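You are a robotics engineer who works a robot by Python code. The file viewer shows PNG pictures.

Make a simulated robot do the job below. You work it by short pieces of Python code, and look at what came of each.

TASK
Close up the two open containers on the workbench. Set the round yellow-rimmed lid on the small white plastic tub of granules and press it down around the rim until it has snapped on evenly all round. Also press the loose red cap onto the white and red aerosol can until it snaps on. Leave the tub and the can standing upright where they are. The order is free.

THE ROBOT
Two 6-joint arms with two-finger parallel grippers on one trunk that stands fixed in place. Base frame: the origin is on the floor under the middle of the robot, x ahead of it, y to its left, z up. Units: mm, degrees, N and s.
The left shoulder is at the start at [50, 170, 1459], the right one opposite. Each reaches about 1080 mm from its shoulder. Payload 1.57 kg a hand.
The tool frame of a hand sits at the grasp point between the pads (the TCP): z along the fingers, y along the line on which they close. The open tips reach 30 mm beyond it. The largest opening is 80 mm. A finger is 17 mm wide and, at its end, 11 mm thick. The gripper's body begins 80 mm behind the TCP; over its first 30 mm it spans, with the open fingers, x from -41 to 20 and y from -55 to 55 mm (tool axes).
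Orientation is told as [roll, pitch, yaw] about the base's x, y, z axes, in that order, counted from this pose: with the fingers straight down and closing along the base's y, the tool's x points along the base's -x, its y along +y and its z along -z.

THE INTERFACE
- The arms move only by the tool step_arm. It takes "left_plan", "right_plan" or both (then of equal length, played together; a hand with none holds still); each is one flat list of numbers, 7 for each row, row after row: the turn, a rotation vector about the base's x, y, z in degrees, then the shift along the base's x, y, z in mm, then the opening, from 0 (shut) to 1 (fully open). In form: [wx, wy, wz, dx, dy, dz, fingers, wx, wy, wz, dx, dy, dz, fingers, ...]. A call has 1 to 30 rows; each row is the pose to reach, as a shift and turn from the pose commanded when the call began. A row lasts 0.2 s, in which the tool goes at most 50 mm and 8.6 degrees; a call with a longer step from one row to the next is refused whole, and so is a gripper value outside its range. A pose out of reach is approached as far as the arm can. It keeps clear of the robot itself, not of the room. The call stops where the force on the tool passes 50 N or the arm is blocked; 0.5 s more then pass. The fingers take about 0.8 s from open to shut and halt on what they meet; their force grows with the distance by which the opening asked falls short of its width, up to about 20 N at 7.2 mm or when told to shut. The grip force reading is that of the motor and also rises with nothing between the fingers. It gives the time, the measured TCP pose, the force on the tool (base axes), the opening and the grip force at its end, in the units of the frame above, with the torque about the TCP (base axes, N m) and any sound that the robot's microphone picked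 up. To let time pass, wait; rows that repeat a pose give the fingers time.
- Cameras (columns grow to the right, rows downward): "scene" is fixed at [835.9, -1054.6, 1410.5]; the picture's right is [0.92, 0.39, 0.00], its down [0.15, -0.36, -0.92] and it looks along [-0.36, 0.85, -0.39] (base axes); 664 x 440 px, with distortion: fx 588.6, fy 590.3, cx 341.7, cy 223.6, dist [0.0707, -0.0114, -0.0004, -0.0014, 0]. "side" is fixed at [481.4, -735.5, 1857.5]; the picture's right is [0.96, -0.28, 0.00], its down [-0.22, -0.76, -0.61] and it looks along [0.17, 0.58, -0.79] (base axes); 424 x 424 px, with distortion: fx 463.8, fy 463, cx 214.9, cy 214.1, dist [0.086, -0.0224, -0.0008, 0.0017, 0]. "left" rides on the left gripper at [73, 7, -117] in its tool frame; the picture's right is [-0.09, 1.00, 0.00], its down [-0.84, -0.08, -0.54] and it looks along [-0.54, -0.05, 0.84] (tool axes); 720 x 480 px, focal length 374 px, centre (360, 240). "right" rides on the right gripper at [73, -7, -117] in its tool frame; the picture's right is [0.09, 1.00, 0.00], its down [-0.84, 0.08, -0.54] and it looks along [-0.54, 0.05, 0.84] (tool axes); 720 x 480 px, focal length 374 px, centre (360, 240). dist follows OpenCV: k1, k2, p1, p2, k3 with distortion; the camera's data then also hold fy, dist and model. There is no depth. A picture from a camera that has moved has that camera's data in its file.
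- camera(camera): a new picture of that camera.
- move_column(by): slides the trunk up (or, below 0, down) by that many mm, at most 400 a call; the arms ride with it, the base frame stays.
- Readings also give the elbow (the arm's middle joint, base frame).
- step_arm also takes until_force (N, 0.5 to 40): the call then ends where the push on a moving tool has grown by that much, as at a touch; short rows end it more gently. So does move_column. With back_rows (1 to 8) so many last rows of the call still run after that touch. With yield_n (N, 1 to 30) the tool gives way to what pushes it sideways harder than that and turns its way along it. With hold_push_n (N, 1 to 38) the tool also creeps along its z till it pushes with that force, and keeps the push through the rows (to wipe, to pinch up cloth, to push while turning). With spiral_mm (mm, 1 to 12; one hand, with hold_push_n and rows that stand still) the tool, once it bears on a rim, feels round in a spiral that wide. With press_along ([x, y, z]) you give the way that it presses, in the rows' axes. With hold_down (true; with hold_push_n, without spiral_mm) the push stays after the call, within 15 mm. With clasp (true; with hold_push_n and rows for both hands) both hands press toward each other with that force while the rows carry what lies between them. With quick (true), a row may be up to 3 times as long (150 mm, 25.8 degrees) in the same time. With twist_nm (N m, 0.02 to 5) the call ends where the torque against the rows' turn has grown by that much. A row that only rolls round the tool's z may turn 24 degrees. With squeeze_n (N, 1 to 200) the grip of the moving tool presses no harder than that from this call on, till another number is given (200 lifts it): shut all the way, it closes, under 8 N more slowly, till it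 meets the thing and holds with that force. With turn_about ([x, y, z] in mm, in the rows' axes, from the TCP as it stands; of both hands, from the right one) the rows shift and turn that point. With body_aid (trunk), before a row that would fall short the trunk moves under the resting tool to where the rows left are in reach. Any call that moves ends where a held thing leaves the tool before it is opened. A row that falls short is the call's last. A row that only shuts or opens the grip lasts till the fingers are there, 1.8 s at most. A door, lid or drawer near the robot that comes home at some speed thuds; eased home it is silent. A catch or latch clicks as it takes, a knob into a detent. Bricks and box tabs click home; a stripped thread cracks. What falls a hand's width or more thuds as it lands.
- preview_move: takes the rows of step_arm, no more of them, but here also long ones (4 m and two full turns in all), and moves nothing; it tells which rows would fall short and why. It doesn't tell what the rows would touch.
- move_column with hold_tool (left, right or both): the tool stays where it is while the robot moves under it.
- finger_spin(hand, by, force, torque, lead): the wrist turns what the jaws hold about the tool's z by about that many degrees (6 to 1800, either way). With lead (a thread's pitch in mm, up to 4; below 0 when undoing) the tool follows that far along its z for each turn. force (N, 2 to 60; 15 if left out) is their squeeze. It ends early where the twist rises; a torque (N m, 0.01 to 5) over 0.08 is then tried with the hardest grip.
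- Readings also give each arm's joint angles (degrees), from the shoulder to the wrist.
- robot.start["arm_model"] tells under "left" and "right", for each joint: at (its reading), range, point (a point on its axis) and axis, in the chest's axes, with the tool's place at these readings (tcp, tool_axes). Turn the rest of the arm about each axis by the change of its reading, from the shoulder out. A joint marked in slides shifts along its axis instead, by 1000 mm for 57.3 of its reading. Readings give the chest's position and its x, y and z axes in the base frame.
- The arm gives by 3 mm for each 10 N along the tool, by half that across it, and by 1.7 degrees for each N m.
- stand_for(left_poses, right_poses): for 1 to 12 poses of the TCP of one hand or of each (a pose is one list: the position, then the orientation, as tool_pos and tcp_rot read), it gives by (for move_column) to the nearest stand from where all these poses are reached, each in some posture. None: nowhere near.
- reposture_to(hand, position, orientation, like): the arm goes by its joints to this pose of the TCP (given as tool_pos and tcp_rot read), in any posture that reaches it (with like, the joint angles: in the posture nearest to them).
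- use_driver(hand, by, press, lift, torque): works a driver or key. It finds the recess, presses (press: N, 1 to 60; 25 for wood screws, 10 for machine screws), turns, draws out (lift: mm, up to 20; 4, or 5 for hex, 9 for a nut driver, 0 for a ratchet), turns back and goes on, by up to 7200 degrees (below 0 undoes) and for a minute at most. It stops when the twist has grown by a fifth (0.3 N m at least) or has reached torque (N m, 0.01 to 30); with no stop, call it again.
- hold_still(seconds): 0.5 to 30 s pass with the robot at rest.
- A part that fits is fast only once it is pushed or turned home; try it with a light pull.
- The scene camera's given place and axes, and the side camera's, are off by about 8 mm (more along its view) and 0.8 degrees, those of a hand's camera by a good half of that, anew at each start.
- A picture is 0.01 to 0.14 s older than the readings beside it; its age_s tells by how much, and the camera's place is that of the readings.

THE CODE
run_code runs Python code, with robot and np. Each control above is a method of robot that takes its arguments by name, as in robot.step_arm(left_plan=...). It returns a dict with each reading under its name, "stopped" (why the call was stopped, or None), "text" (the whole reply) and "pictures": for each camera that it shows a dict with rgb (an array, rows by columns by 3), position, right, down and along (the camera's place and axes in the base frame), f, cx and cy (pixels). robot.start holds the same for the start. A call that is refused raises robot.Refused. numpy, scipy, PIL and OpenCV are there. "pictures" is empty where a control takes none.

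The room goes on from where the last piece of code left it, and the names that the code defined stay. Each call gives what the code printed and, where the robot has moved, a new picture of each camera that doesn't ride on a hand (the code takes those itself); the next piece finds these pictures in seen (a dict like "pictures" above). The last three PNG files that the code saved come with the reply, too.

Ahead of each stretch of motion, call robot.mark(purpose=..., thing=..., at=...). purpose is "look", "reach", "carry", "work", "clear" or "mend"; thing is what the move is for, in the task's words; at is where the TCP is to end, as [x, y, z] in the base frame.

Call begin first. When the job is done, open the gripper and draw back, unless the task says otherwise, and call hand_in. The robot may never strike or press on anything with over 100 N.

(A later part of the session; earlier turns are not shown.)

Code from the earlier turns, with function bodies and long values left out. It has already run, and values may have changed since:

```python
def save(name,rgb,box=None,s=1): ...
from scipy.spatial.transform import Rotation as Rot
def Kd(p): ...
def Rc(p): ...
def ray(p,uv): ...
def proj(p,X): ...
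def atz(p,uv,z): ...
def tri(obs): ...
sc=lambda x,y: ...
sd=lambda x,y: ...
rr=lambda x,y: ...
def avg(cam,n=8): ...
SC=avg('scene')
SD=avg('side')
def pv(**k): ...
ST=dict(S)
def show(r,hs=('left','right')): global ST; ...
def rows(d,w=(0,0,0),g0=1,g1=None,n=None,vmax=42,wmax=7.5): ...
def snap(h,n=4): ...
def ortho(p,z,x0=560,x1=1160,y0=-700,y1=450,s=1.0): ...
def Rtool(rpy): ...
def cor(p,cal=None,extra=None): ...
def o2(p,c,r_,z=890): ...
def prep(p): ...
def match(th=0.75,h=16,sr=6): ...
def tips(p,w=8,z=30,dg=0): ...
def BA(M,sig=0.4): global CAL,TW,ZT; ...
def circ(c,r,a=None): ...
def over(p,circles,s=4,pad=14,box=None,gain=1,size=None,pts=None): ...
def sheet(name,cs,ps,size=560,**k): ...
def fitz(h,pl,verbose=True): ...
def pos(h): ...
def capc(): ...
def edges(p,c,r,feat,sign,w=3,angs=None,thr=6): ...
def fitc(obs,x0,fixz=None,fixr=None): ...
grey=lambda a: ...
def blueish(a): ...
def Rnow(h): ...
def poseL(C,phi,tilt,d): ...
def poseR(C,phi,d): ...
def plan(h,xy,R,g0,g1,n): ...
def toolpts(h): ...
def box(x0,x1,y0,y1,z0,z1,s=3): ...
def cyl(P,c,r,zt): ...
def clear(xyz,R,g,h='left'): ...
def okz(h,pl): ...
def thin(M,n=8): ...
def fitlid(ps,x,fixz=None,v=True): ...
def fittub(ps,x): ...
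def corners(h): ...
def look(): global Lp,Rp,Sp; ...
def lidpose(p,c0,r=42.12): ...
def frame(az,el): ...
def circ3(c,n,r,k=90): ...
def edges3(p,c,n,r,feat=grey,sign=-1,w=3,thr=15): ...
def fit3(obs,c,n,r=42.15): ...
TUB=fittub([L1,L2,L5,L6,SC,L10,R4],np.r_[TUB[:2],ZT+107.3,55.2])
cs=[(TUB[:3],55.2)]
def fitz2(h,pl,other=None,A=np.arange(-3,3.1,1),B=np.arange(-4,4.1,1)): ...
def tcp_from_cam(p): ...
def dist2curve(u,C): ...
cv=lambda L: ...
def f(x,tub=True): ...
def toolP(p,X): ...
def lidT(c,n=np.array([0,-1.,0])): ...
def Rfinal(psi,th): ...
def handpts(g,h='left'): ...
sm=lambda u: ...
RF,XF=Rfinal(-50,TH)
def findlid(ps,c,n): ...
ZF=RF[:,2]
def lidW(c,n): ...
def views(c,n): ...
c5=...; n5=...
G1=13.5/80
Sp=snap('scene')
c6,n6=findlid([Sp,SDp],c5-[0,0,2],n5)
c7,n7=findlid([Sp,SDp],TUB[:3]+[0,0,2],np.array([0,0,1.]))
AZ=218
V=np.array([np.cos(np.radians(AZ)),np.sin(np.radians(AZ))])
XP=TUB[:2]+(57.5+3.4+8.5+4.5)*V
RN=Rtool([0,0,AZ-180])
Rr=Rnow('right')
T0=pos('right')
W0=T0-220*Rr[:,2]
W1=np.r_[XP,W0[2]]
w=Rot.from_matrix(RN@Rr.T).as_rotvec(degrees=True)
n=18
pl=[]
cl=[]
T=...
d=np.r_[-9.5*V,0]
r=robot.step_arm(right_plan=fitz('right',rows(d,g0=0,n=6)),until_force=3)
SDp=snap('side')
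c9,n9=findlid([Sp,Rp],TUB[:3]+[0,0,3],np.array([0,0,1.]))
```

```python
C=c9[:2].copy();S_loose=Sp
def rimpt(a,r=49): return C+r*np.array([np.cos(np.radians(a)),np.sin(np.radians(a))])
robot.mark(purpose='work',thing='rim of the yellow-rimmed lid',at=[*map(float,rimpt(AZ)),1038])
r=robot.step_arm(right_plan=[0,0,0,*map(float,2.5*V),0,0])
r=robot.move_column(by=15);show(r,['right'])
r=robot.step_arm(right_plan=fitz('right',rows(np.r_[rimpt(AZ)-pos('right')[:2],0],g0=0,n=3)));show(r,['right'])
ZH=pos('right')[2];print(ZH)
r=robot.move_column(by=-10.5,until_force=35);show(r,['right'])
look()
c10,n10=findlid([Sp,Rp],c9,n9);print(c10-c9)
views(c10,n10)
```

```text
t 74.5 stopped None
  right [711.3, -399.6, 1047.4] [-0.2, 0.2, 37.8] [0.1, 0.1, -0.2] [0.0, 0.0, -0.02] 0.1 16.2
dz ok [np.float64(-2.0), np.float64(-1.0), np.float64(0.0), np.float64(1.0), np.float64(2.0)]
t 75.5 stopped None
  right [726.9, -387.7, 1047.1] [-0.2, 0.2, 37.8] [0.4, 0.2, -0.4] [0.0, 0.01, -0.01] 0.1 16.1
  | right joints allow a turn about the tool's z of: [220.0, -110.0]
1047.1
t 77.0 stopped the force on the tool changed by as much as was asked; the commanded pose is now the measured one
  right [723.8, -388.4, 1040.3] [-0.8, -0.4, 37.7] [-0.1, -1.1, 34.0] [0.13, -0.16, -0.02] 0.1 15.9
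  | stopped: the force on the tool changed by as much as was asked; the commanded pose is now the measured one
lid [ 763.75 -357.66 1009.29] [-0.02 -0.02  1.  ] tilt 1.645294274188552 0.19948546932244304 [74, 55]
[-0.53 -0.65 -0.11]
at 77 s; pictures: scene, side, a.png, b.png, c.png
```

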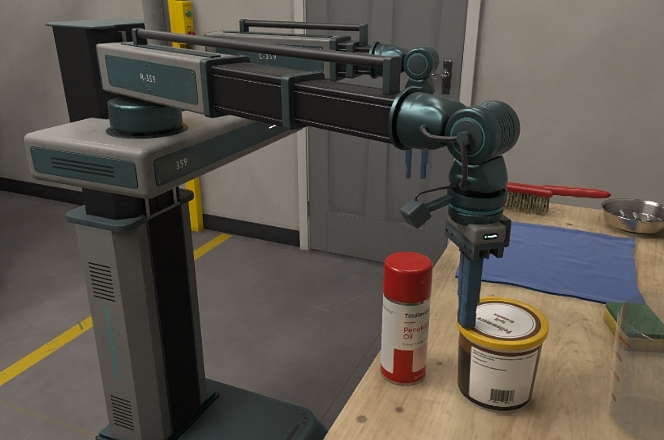

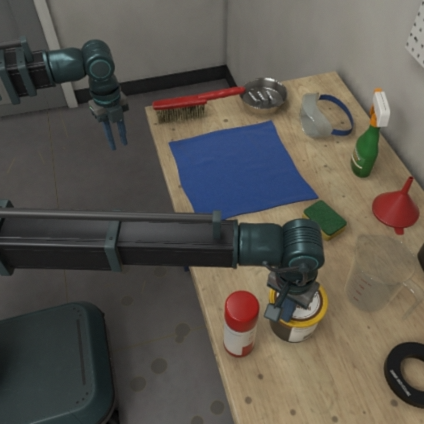

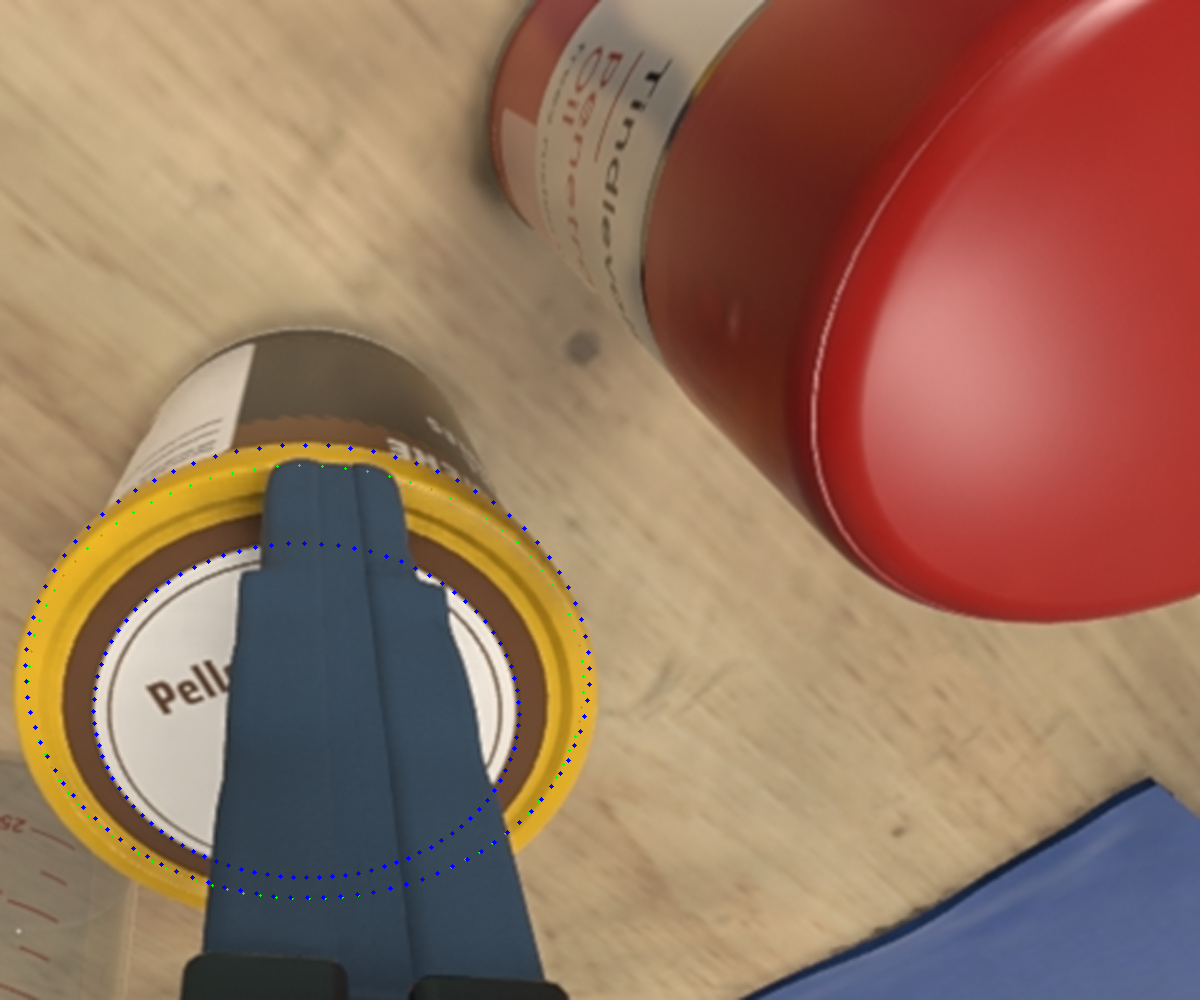

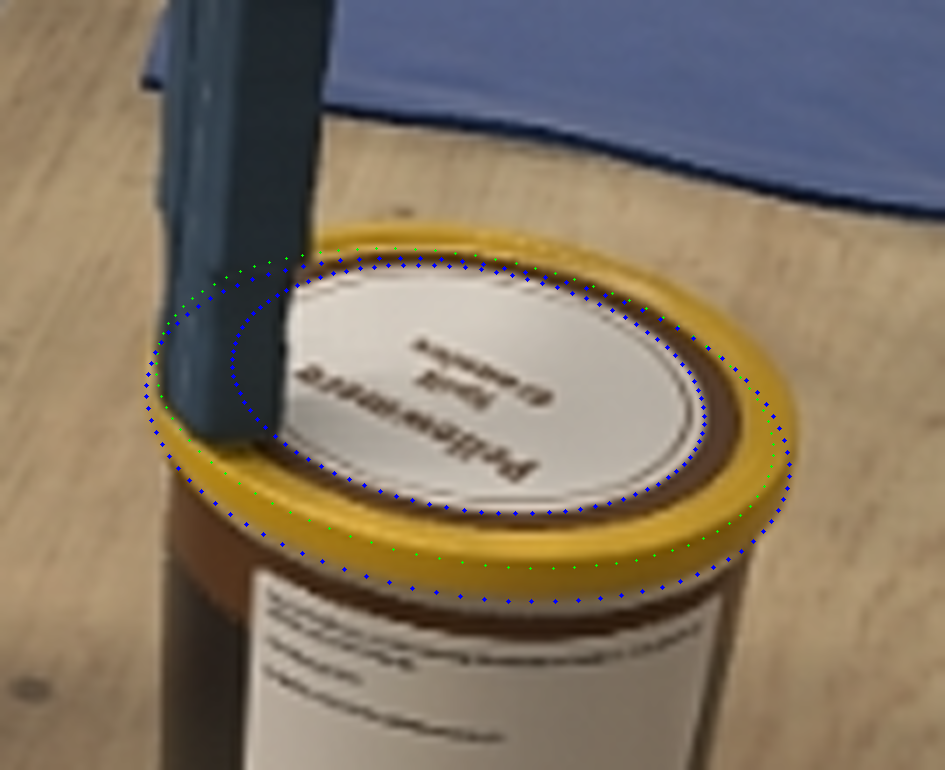

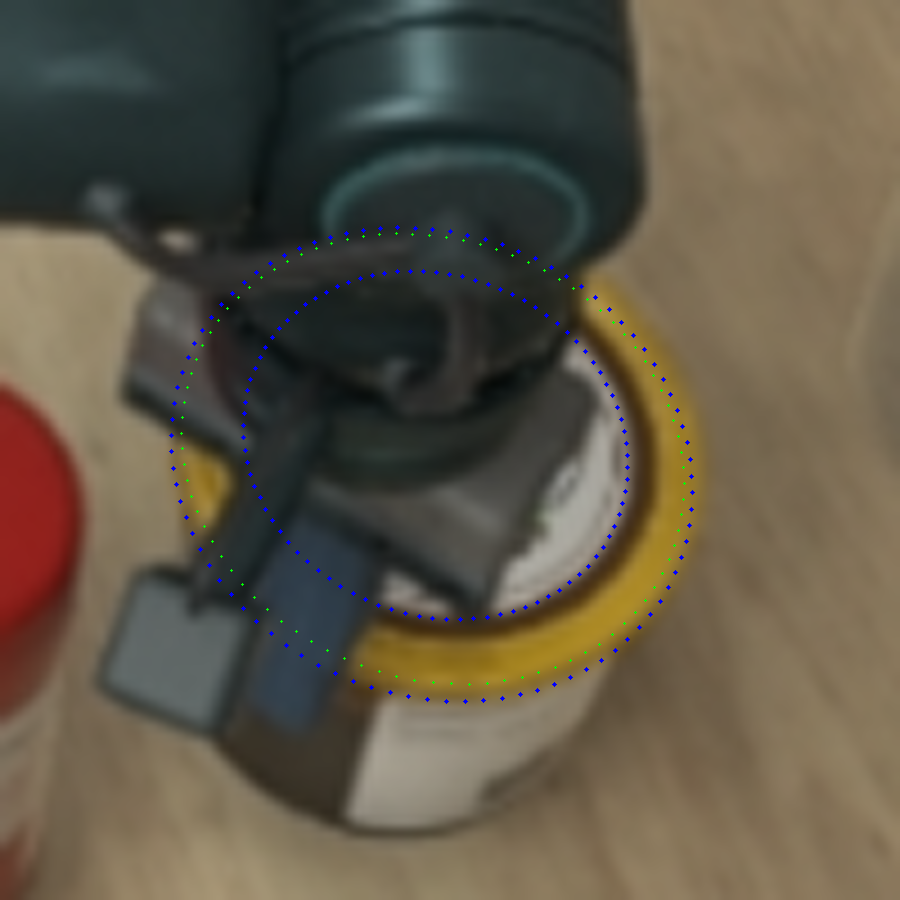

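```python
def lidstate(tag=''):
    global Sp,Rp
    Sp=snap('scene',8);Rp=snap('right');c,n=c9,np.array([0,0,1.])
    for it in range(3):
        obs=[(p,edges3(p,c,n,42.15,w=2)) for p in (Sp,)];c,n,e=fit3(obs,c,n)
    ch,nh=c,n
    for it in range(3):
        obs=[(p,edges3(p,ch,nh,42.15,w=2.5)) for p in (Rp,)];ch,nh,e=fit3(obs,ch,nh)
    u=proj(cor(Sp),c)[0]
    print(tag,'scene',c,np.degrees(n[:2]),'px',u,'| hand',ch,np.degrees(nh[:2]))
    return Sp
for tag,p in (('loose',S_loose),('pressed',Sp)):
    c,n=findlid([p],c9,n9);print(tag,np.degrees(n[:2]),proj(cor(p),c))
S_p1=Sp
def hop(a,r_=49):
    r=robot.move_column(by=9.5);show(r,['right'])
    robot.mark(purpose='work',thing='rim of the yellow-rimmed lid',at=[*map(float,rimpt(a,r_)),1039])
    r=robot.step_arm(right_plan=fitz('right',rows(np.r_[rimpt(a,r_)-pos('right')[:2],0],g0=0,n=4),False));show(r,['right'])
hop(278);S_f1=lidstate('free')
save('a.png',np.hstack([p['rgb'][285:375,445:560] for p in (S_loose,S_p1,S_f1)]),None,5)
```

```text
lid [ 764.34 -356.56 1009.28] [ 0.   -0.01  1.  ] tilt 0.3634017428162537 0.07393099168619029 [90]
loose [ 0.05 -0.36] [[501.5  318.92]]
lid [ 763.84 -356.01 1008.46] [-0.02 -0.03  1.  ] tilt 1.9184499609902743 0.08355129810583731 [74]
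pressed [-1.25 -1.45] [[501.11 319.17]]
t 77.9 stopped None
  right [726.7, -389.8, 1047.9] [-0.6, -0.1, 37.7] [-0.1, 0.1, -1.0] [0.01, 0.03, -0.02] 0.1 16.3
t 79.2 stopped None
  right [769.4, -404.2, 1046.8] [-0.6, 0.0, 37.7] [-0.4, 0.5, -0.4] [-0.01, -0.01, 0.0] 0.1 16.2
  | right joints allow a turn about the tool's z of: [220.0, -110.0]
free scene [ 764.85 -354.89 1008.37] [ 0.03 -0.66] px [502.04 318.99] | hand [ 764.33 -356.31 1009.01] [0.13 0.09]
at 79 s; pictures: scene, side, a.png
```

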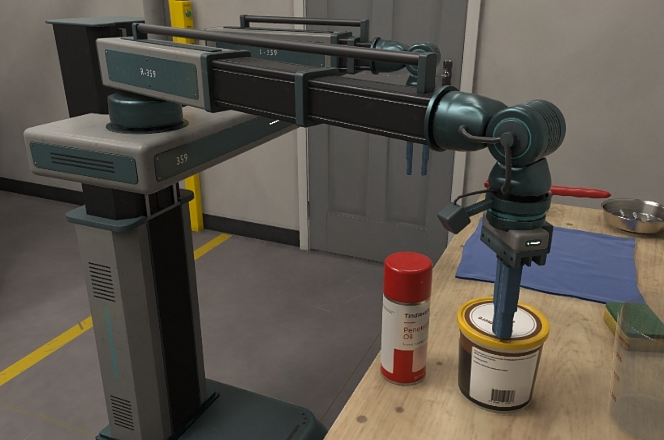

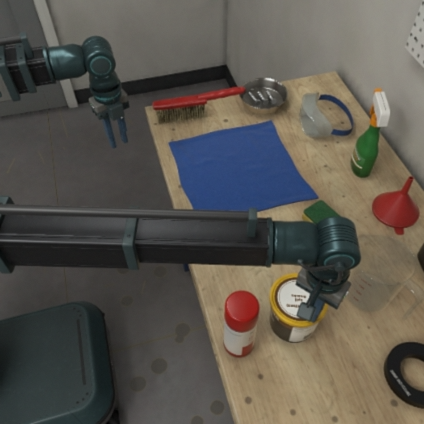

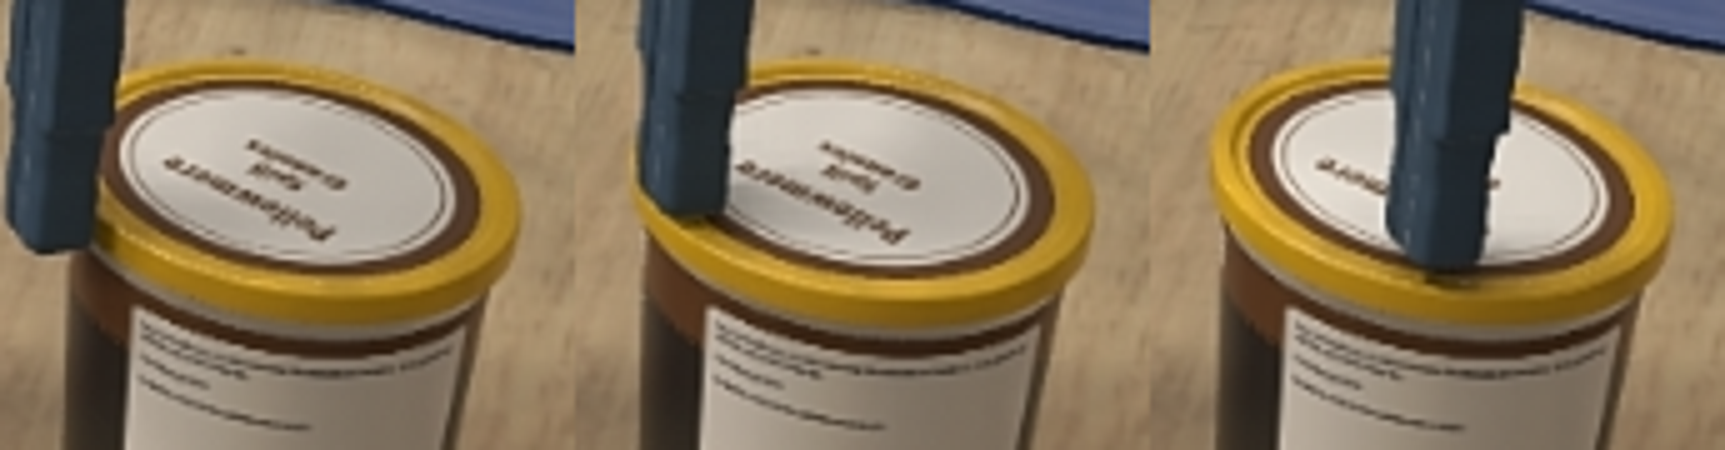

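```python
r=robot.move_column(by=-11);show(r,['right']);S_p2=lidstate('pressed')
save('a.png',np.hstack([p['rgb'][285:415,445:560] for p in (S_f1,S_p2)]),None,6);save('b.png',Rp['rgb'],(200,100,560,400),3)
```

```text
t 80.0 stopped None
  right [770.2, -403.8, 1039.1] [-0.9, -0.5, 37.7] [7.3, -3.0, 46.4] [0.02, -0.22, -0.03] 0.1 15.9
pressed scene [ 764.7  -355.61 1007.93] [ 0.22 -2.15] px [501.79 319.53] | hand [ 764.86 -356.57 1008.69] [ 0.25 -1.64]
at 80 s; pictures: scene, side, a.png, b.png
```

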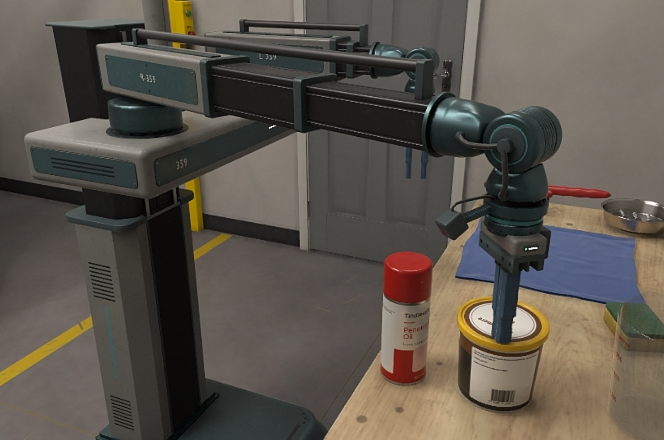

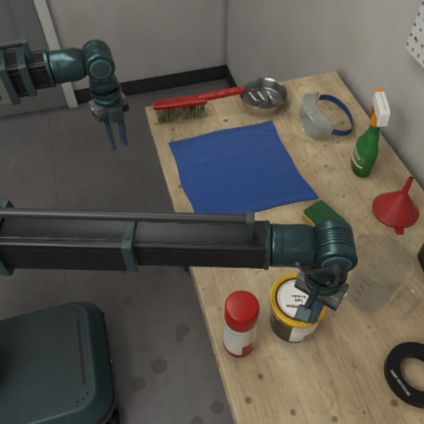

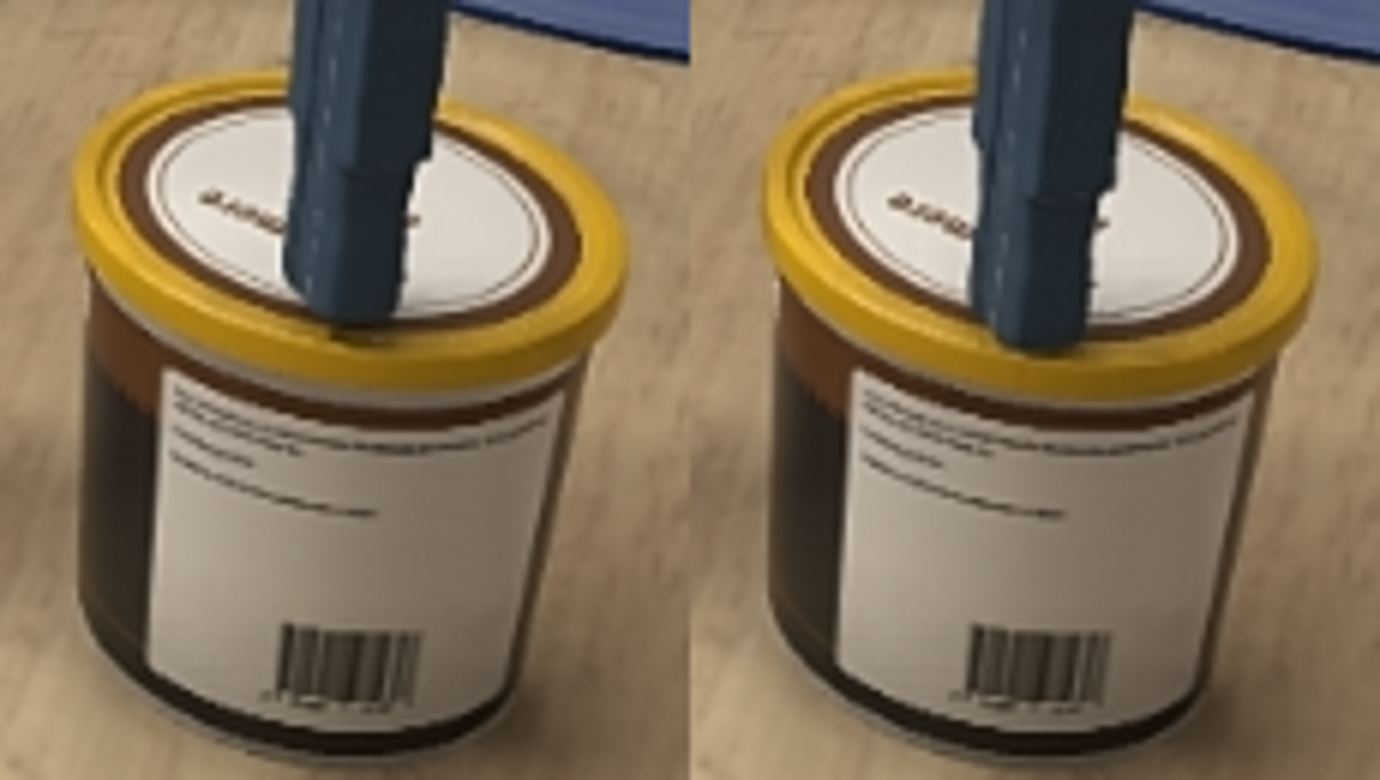

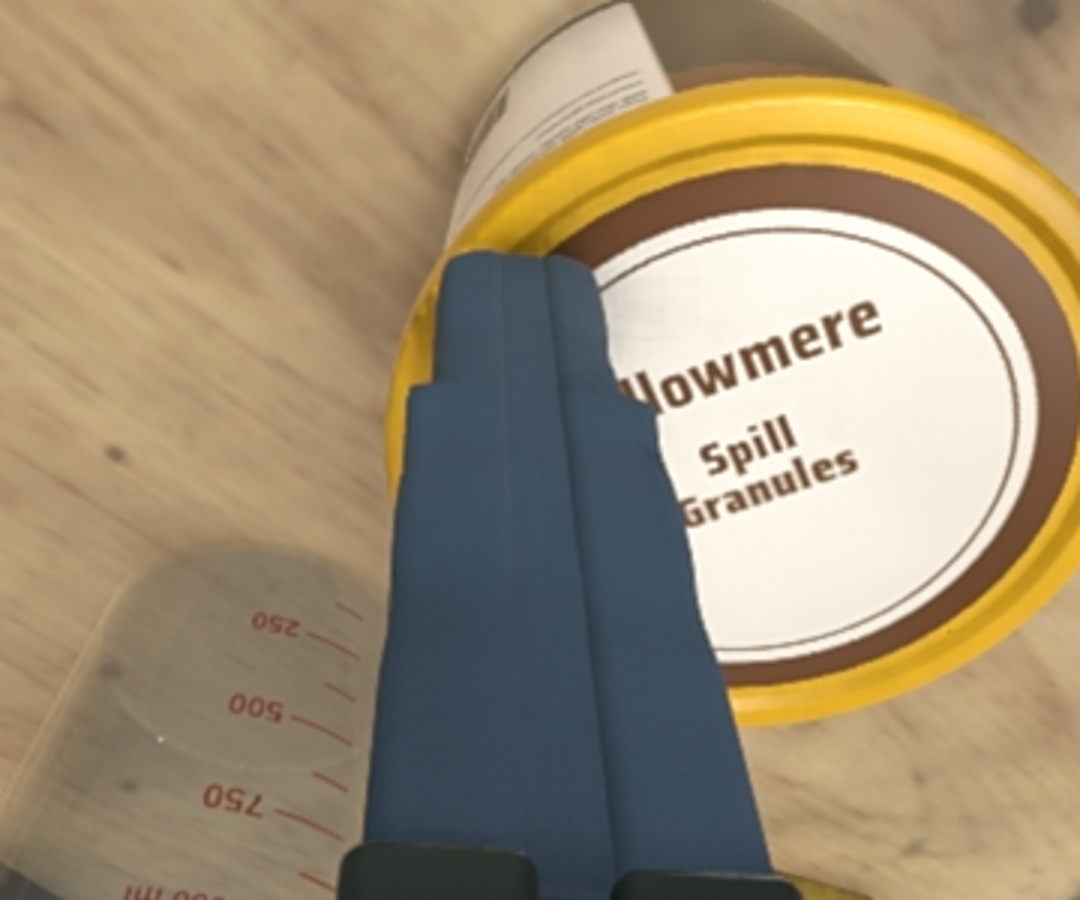

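```python
C=np.array([764.5,-356.5])
r=robot.move_column(by=10.5);show(r,['right'])
robot.mark(purpose='work',thing='rim of the yellow-rimmed lid',at=[*map(float,C),1038])
r=robot.step_arm(right_plan=fitz('right',rows(np.r_[C-pos('right')[:2],0],g0=1,n=5),False));show(r,['right'])
S_f2=lidstate('free')
r=robot.move_column(by=-10);show(r,['right']);S_p3=lidstate('pressed')
save('a.png',np.hstack([p['rgb'][285:415,445:560] for p in (S_f2,S_p3)]),None,6);save('b.png',Rp['rgb'],(180,50,560,400),3)
```

```text
t 80.8 stopped None
  right [770.5, -404.7, 1046.1] [-0.5, -0.1, 37.7] [0.1, -0.2, 0.6] [0.05, -0.02, 0.01] 0.1 15.5
t 82.1 stopped None
  right [764.8, -357.1, 1046.0] [-0.3, 0.1, 37.8] [0.1, -0.1, -0.2] [0.0, 0.01, 0.02] 79.3 0.0
  | right joints allow a turn about the tool's z of: [220.0, -120.0]
free scene [ 764.77 -355.97 1009.  ] [ 0.11 -0.43] px [501.89 318.96] | hand [ 763.92 -356.82 1009.64] [-0.15 -0.05]
t 83.1 stopped the force on the tool passed its limit at 61 N (the readings are from after the stop); the commanded pose is now the measured one
  right [762.8, -356.2, 1041.2] [-0.2, 0.2, 37.8] [-1.4, 0.1, 4.4] [0.1, 0.09, -0.01] 79.6 0.8
  | heard: snap
  | stops so far: 1, the hardest at 61 N
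  | stopped: the force on the tool passed its limit at 61 N (the readings are from after the stop); the commanded pose is now the measured one
pressed scene [ 764.77 -356.65 1008.15] [ 0.07 -0.16] px [501.74 319.78] | hand [ 763.9  -356.47 1008.09] [-0.01  0.01]
at 83 s; hardest force stop 61 N; pictures: scene, side, a.png, b.png
```

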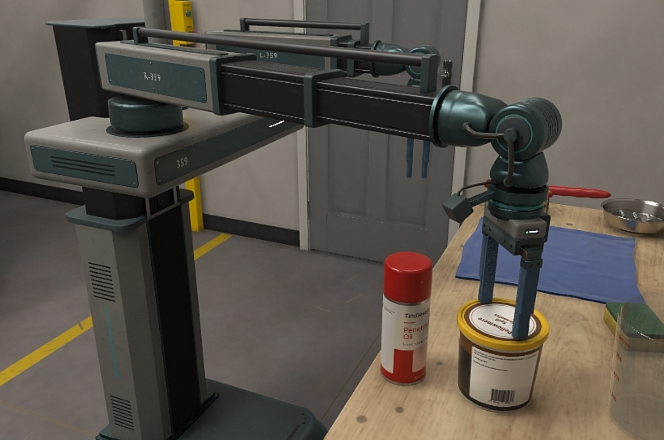

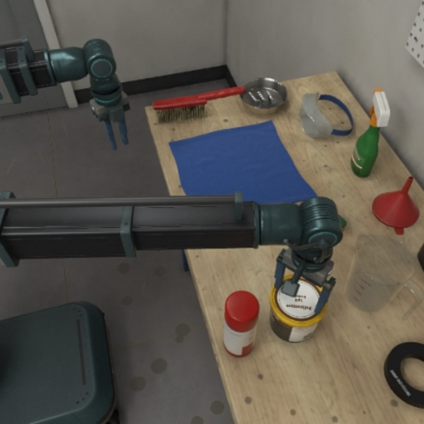

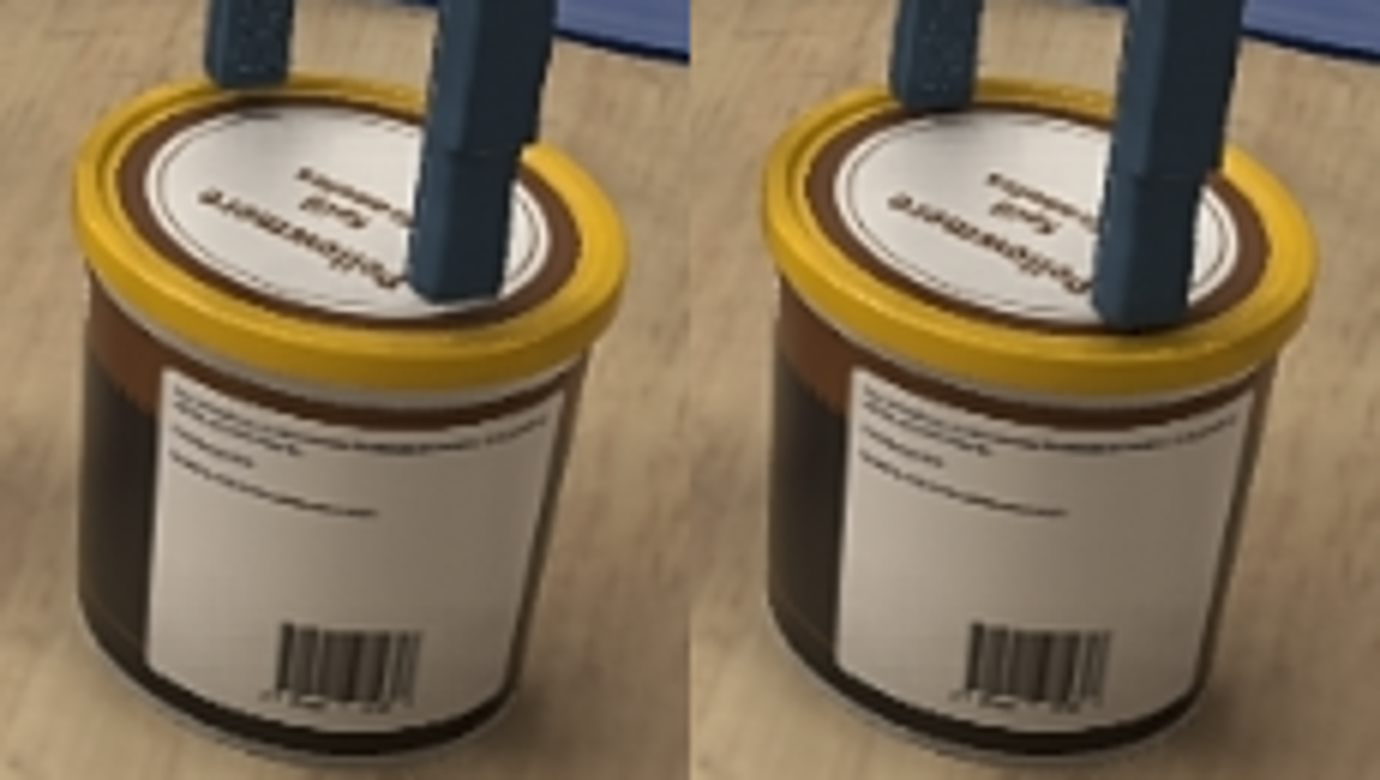

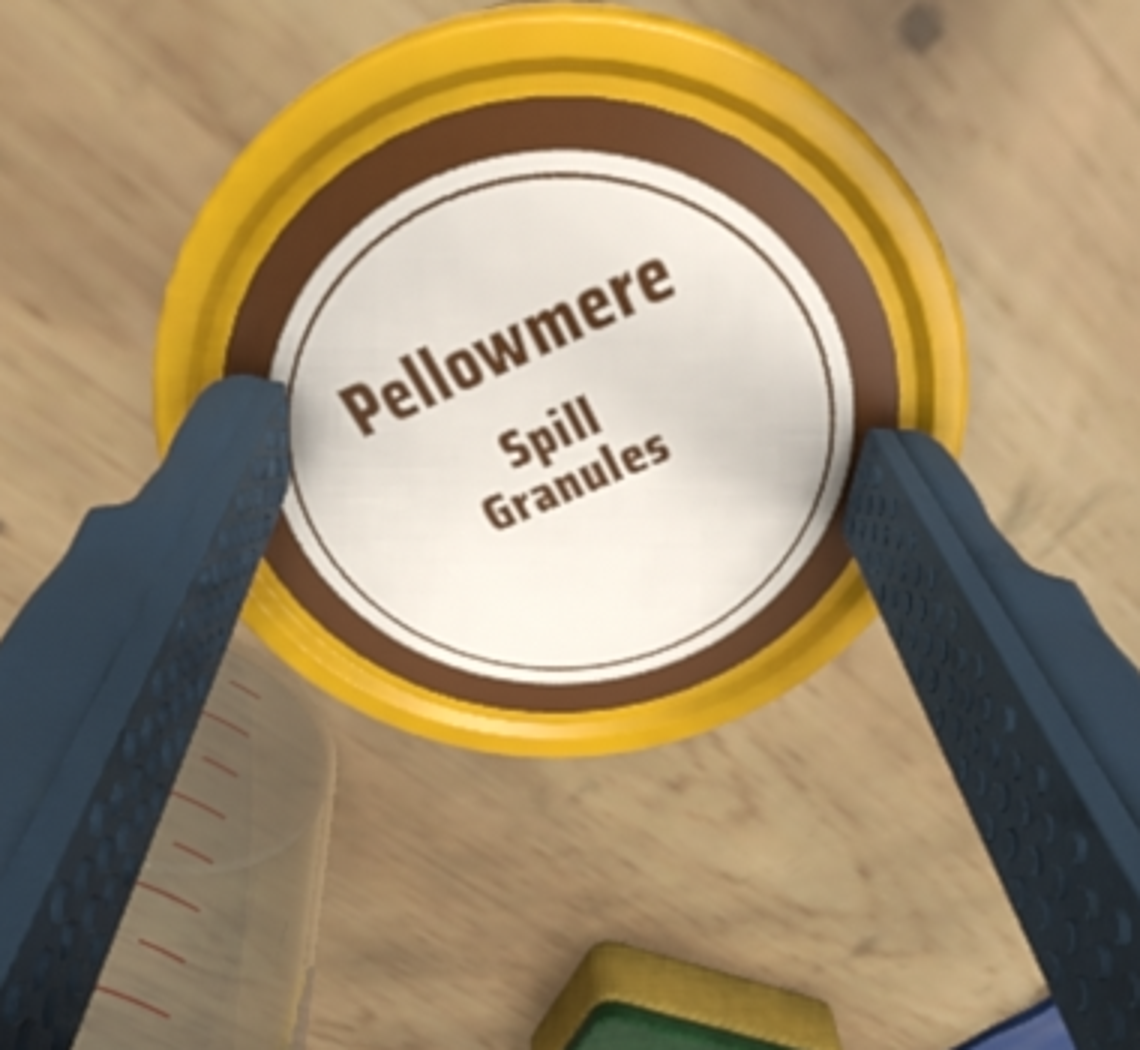

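```python
robot.mark(purpose='work',thing='rim of the yellow-rimmed lid',at=[*map(float,C),1039])
r=robot.move_column(by=7);show(r,['right'])
r=robot.step_arm(right_plan=fitz('right',rows(np.r_[C-pos('right')[:2],0]*.5,(0,0,-85),g0=1,n=15),False));show(r,['right'])
S_f3=lidstate('free')
r=robot.move_column(by=-9.3,until_force=30);show(r,['right']);S_p4=lidstate('pressed')
```

```text
t 83.7 stopped None
  right [763.7, -356.2, 1049.0] [-0.4, 0.1, 37.8] [0.1, -0.5, 0.4] [0.02, -0.02, 0.0] 79.7 0.0
  | stops so far: 1, the hardest at 61 N
t 87.1 stopped None
  right [764.2, -356.3, 1048.5] [-0.7, 0.3, -47.4] [0.2, 1.2, -0.8] [-0.02, 0.03, 0.01] 79.7 0.0
  | right joints allow a turn about the tool's z of: [140.0, -200.0]
  | stops so far: 1, the hardest at 61 N
free scene [ 764.66 -354.97 1007.2 ] [-0.01 -0.43] px [501.79 319.76] | hand [ 767.46 -357.61 1005.97] [ 2.86 -3.19]
t 88.2 stopped None
  right [765.0, -355.7, 1040.0] [0.0, -0.1, -47.2] [2.6, -0.6, 26.8] [0.04, -0.11, 0.0] 79.7 0.3
  | stops so far: 1, the hardest at 61 N
pressed scene [ 764.55 -354.22 1006.66] [-0.   -0.39] px [501.75 319.82] | hand [ 769.22 -358.49  997.68] [-0.2   5.02]
at 88 s; pictures: scene, side
```

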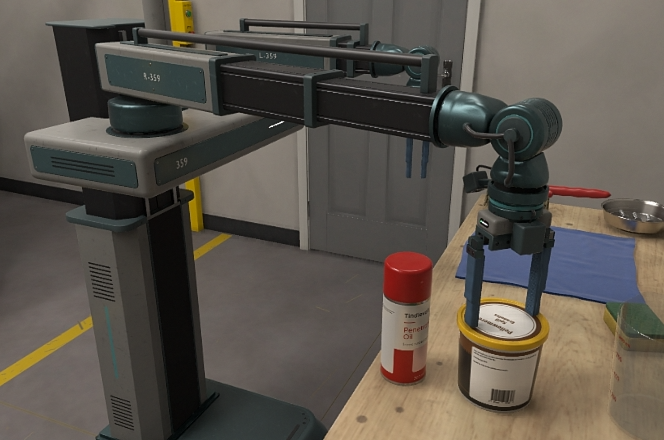

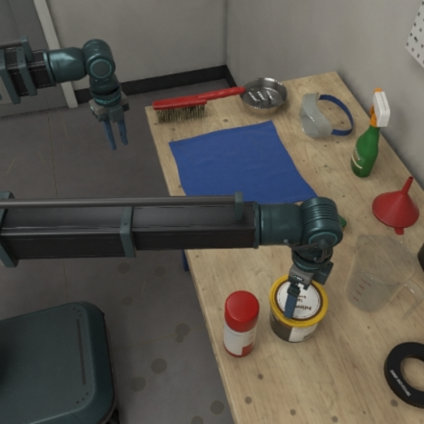

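```python
robot.mark(purpose='clear',thing='closed tub and aerosol can',at=[*map(float,C),1180])
r=robot.move_column(by=140);show(r)
Sp=snap('scene',8);SDp=snap('side',8);Rp=snap('right')
cF,nF=findlid([Sp,SDp],np.array([764.5,-356.5,1008]),np.array([0,0,1.]));print(proj(cor(Sp),cF))
ch,nh=cF,nF
for w_ in (4.5,3,2): ch,nh,e=fit3([(Rp,edges3(Rp,ch,nh,42.15,w=w_))],ch,nh)
print(ch,np.degrees(nh[:2]),e)
save('a.png',np.hstack([p['rgb'][240:420,370:565] for p in (SC,Sp)]),None,4.5);save('b.png',Rp['rgb'],None,1.5)
save('c.png',np.hstack([SD['rgb'],SDp['rgb']]),None,2)
```

```text
t 90.4 stopped None
  left [487.4, 178.0, 1178.4] [0.1, -0.3, -71.0] [-0.4, 0.4, 0.3] [0.02, 0.01, -0.02] 20.8 0.1
  right [764.8, -356.1, 1177.5] [-0.4, 0.1, -47.2] [-0.3, -0.3, -0.2] [0.0, 0.0, 0.06] 79.5 0.0
  | stops so far: 1, the hardest at 61 N
lid [ 764.82 -357.19 1008.48] [-0.   -0.01  1.  ] tilt 0.362347843509119 0.14381011328595245 [90, 85]
[[501.73 319.76]]
[ 764.66 -356.07 1007.48] [-21.56  17.5 ] 0.07912769149189006
at 90 s; pictures: scene, side, a.png, b.png, c.png
```

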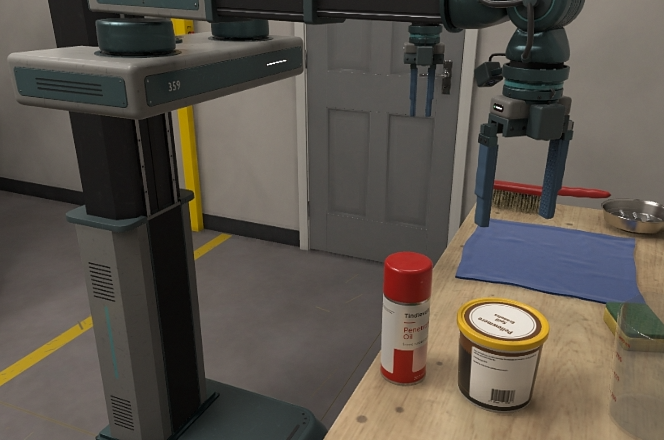

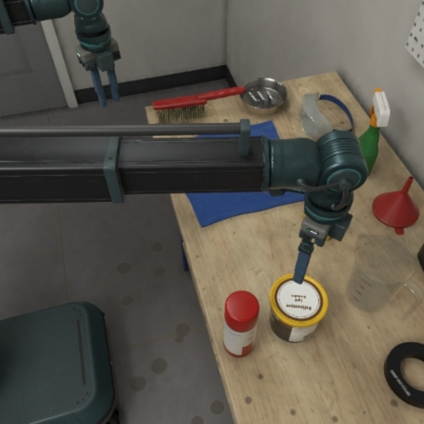

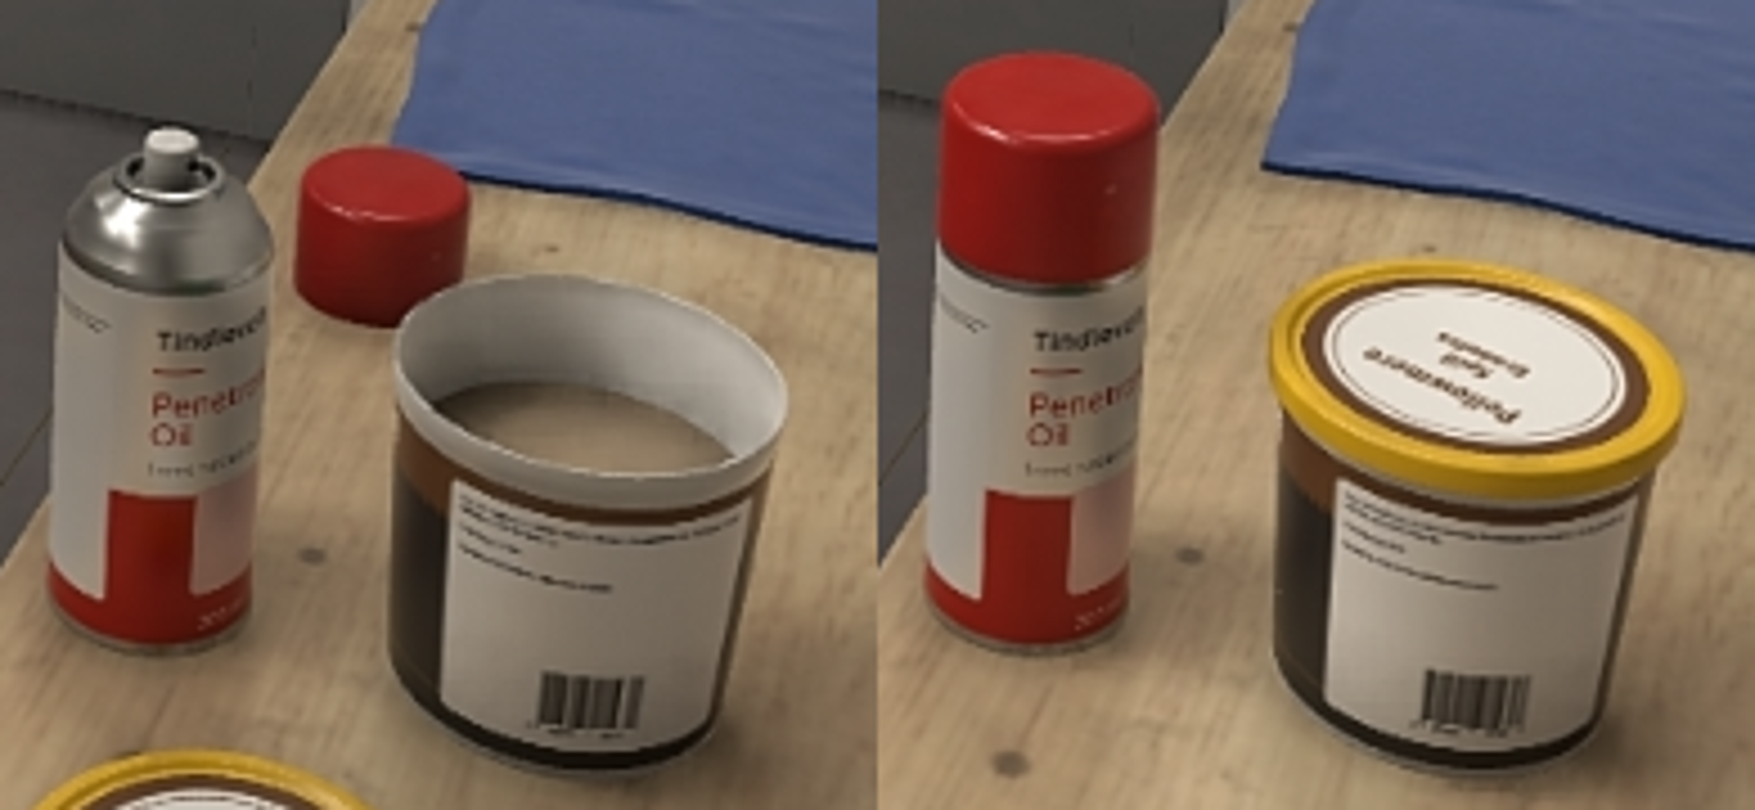

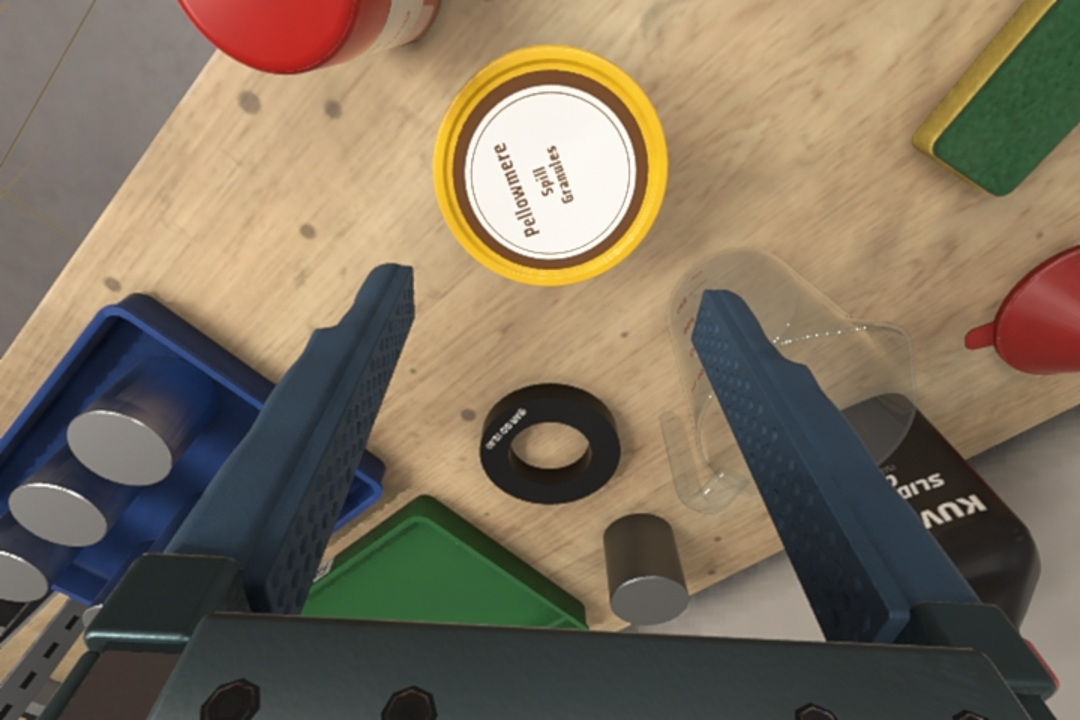

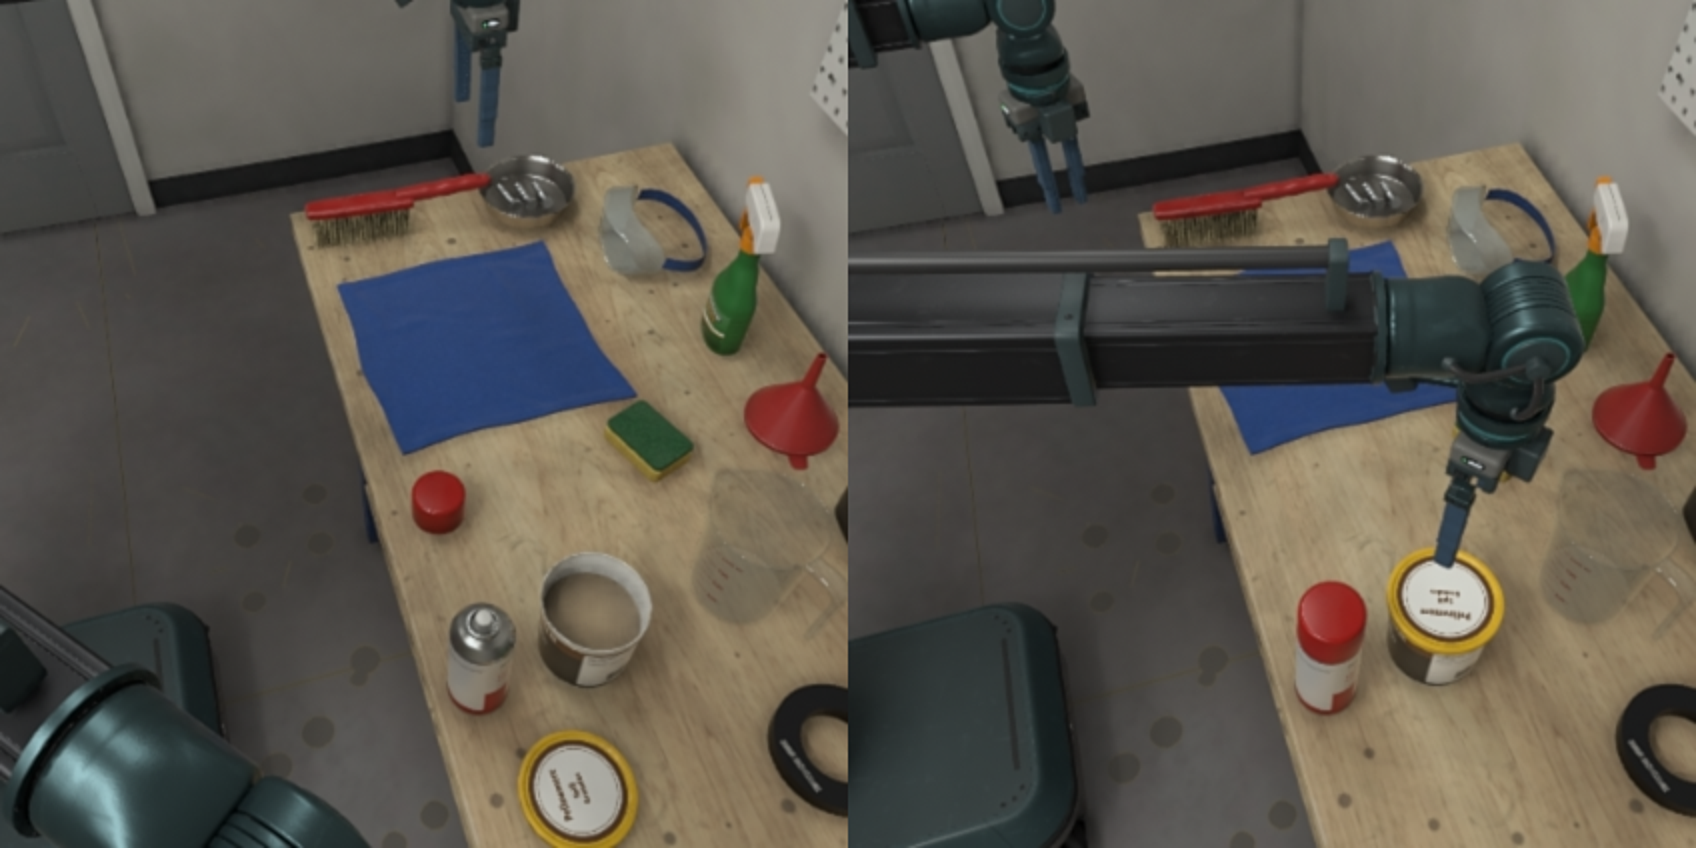

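Request:
hand_in()

```text
Handed in.
```

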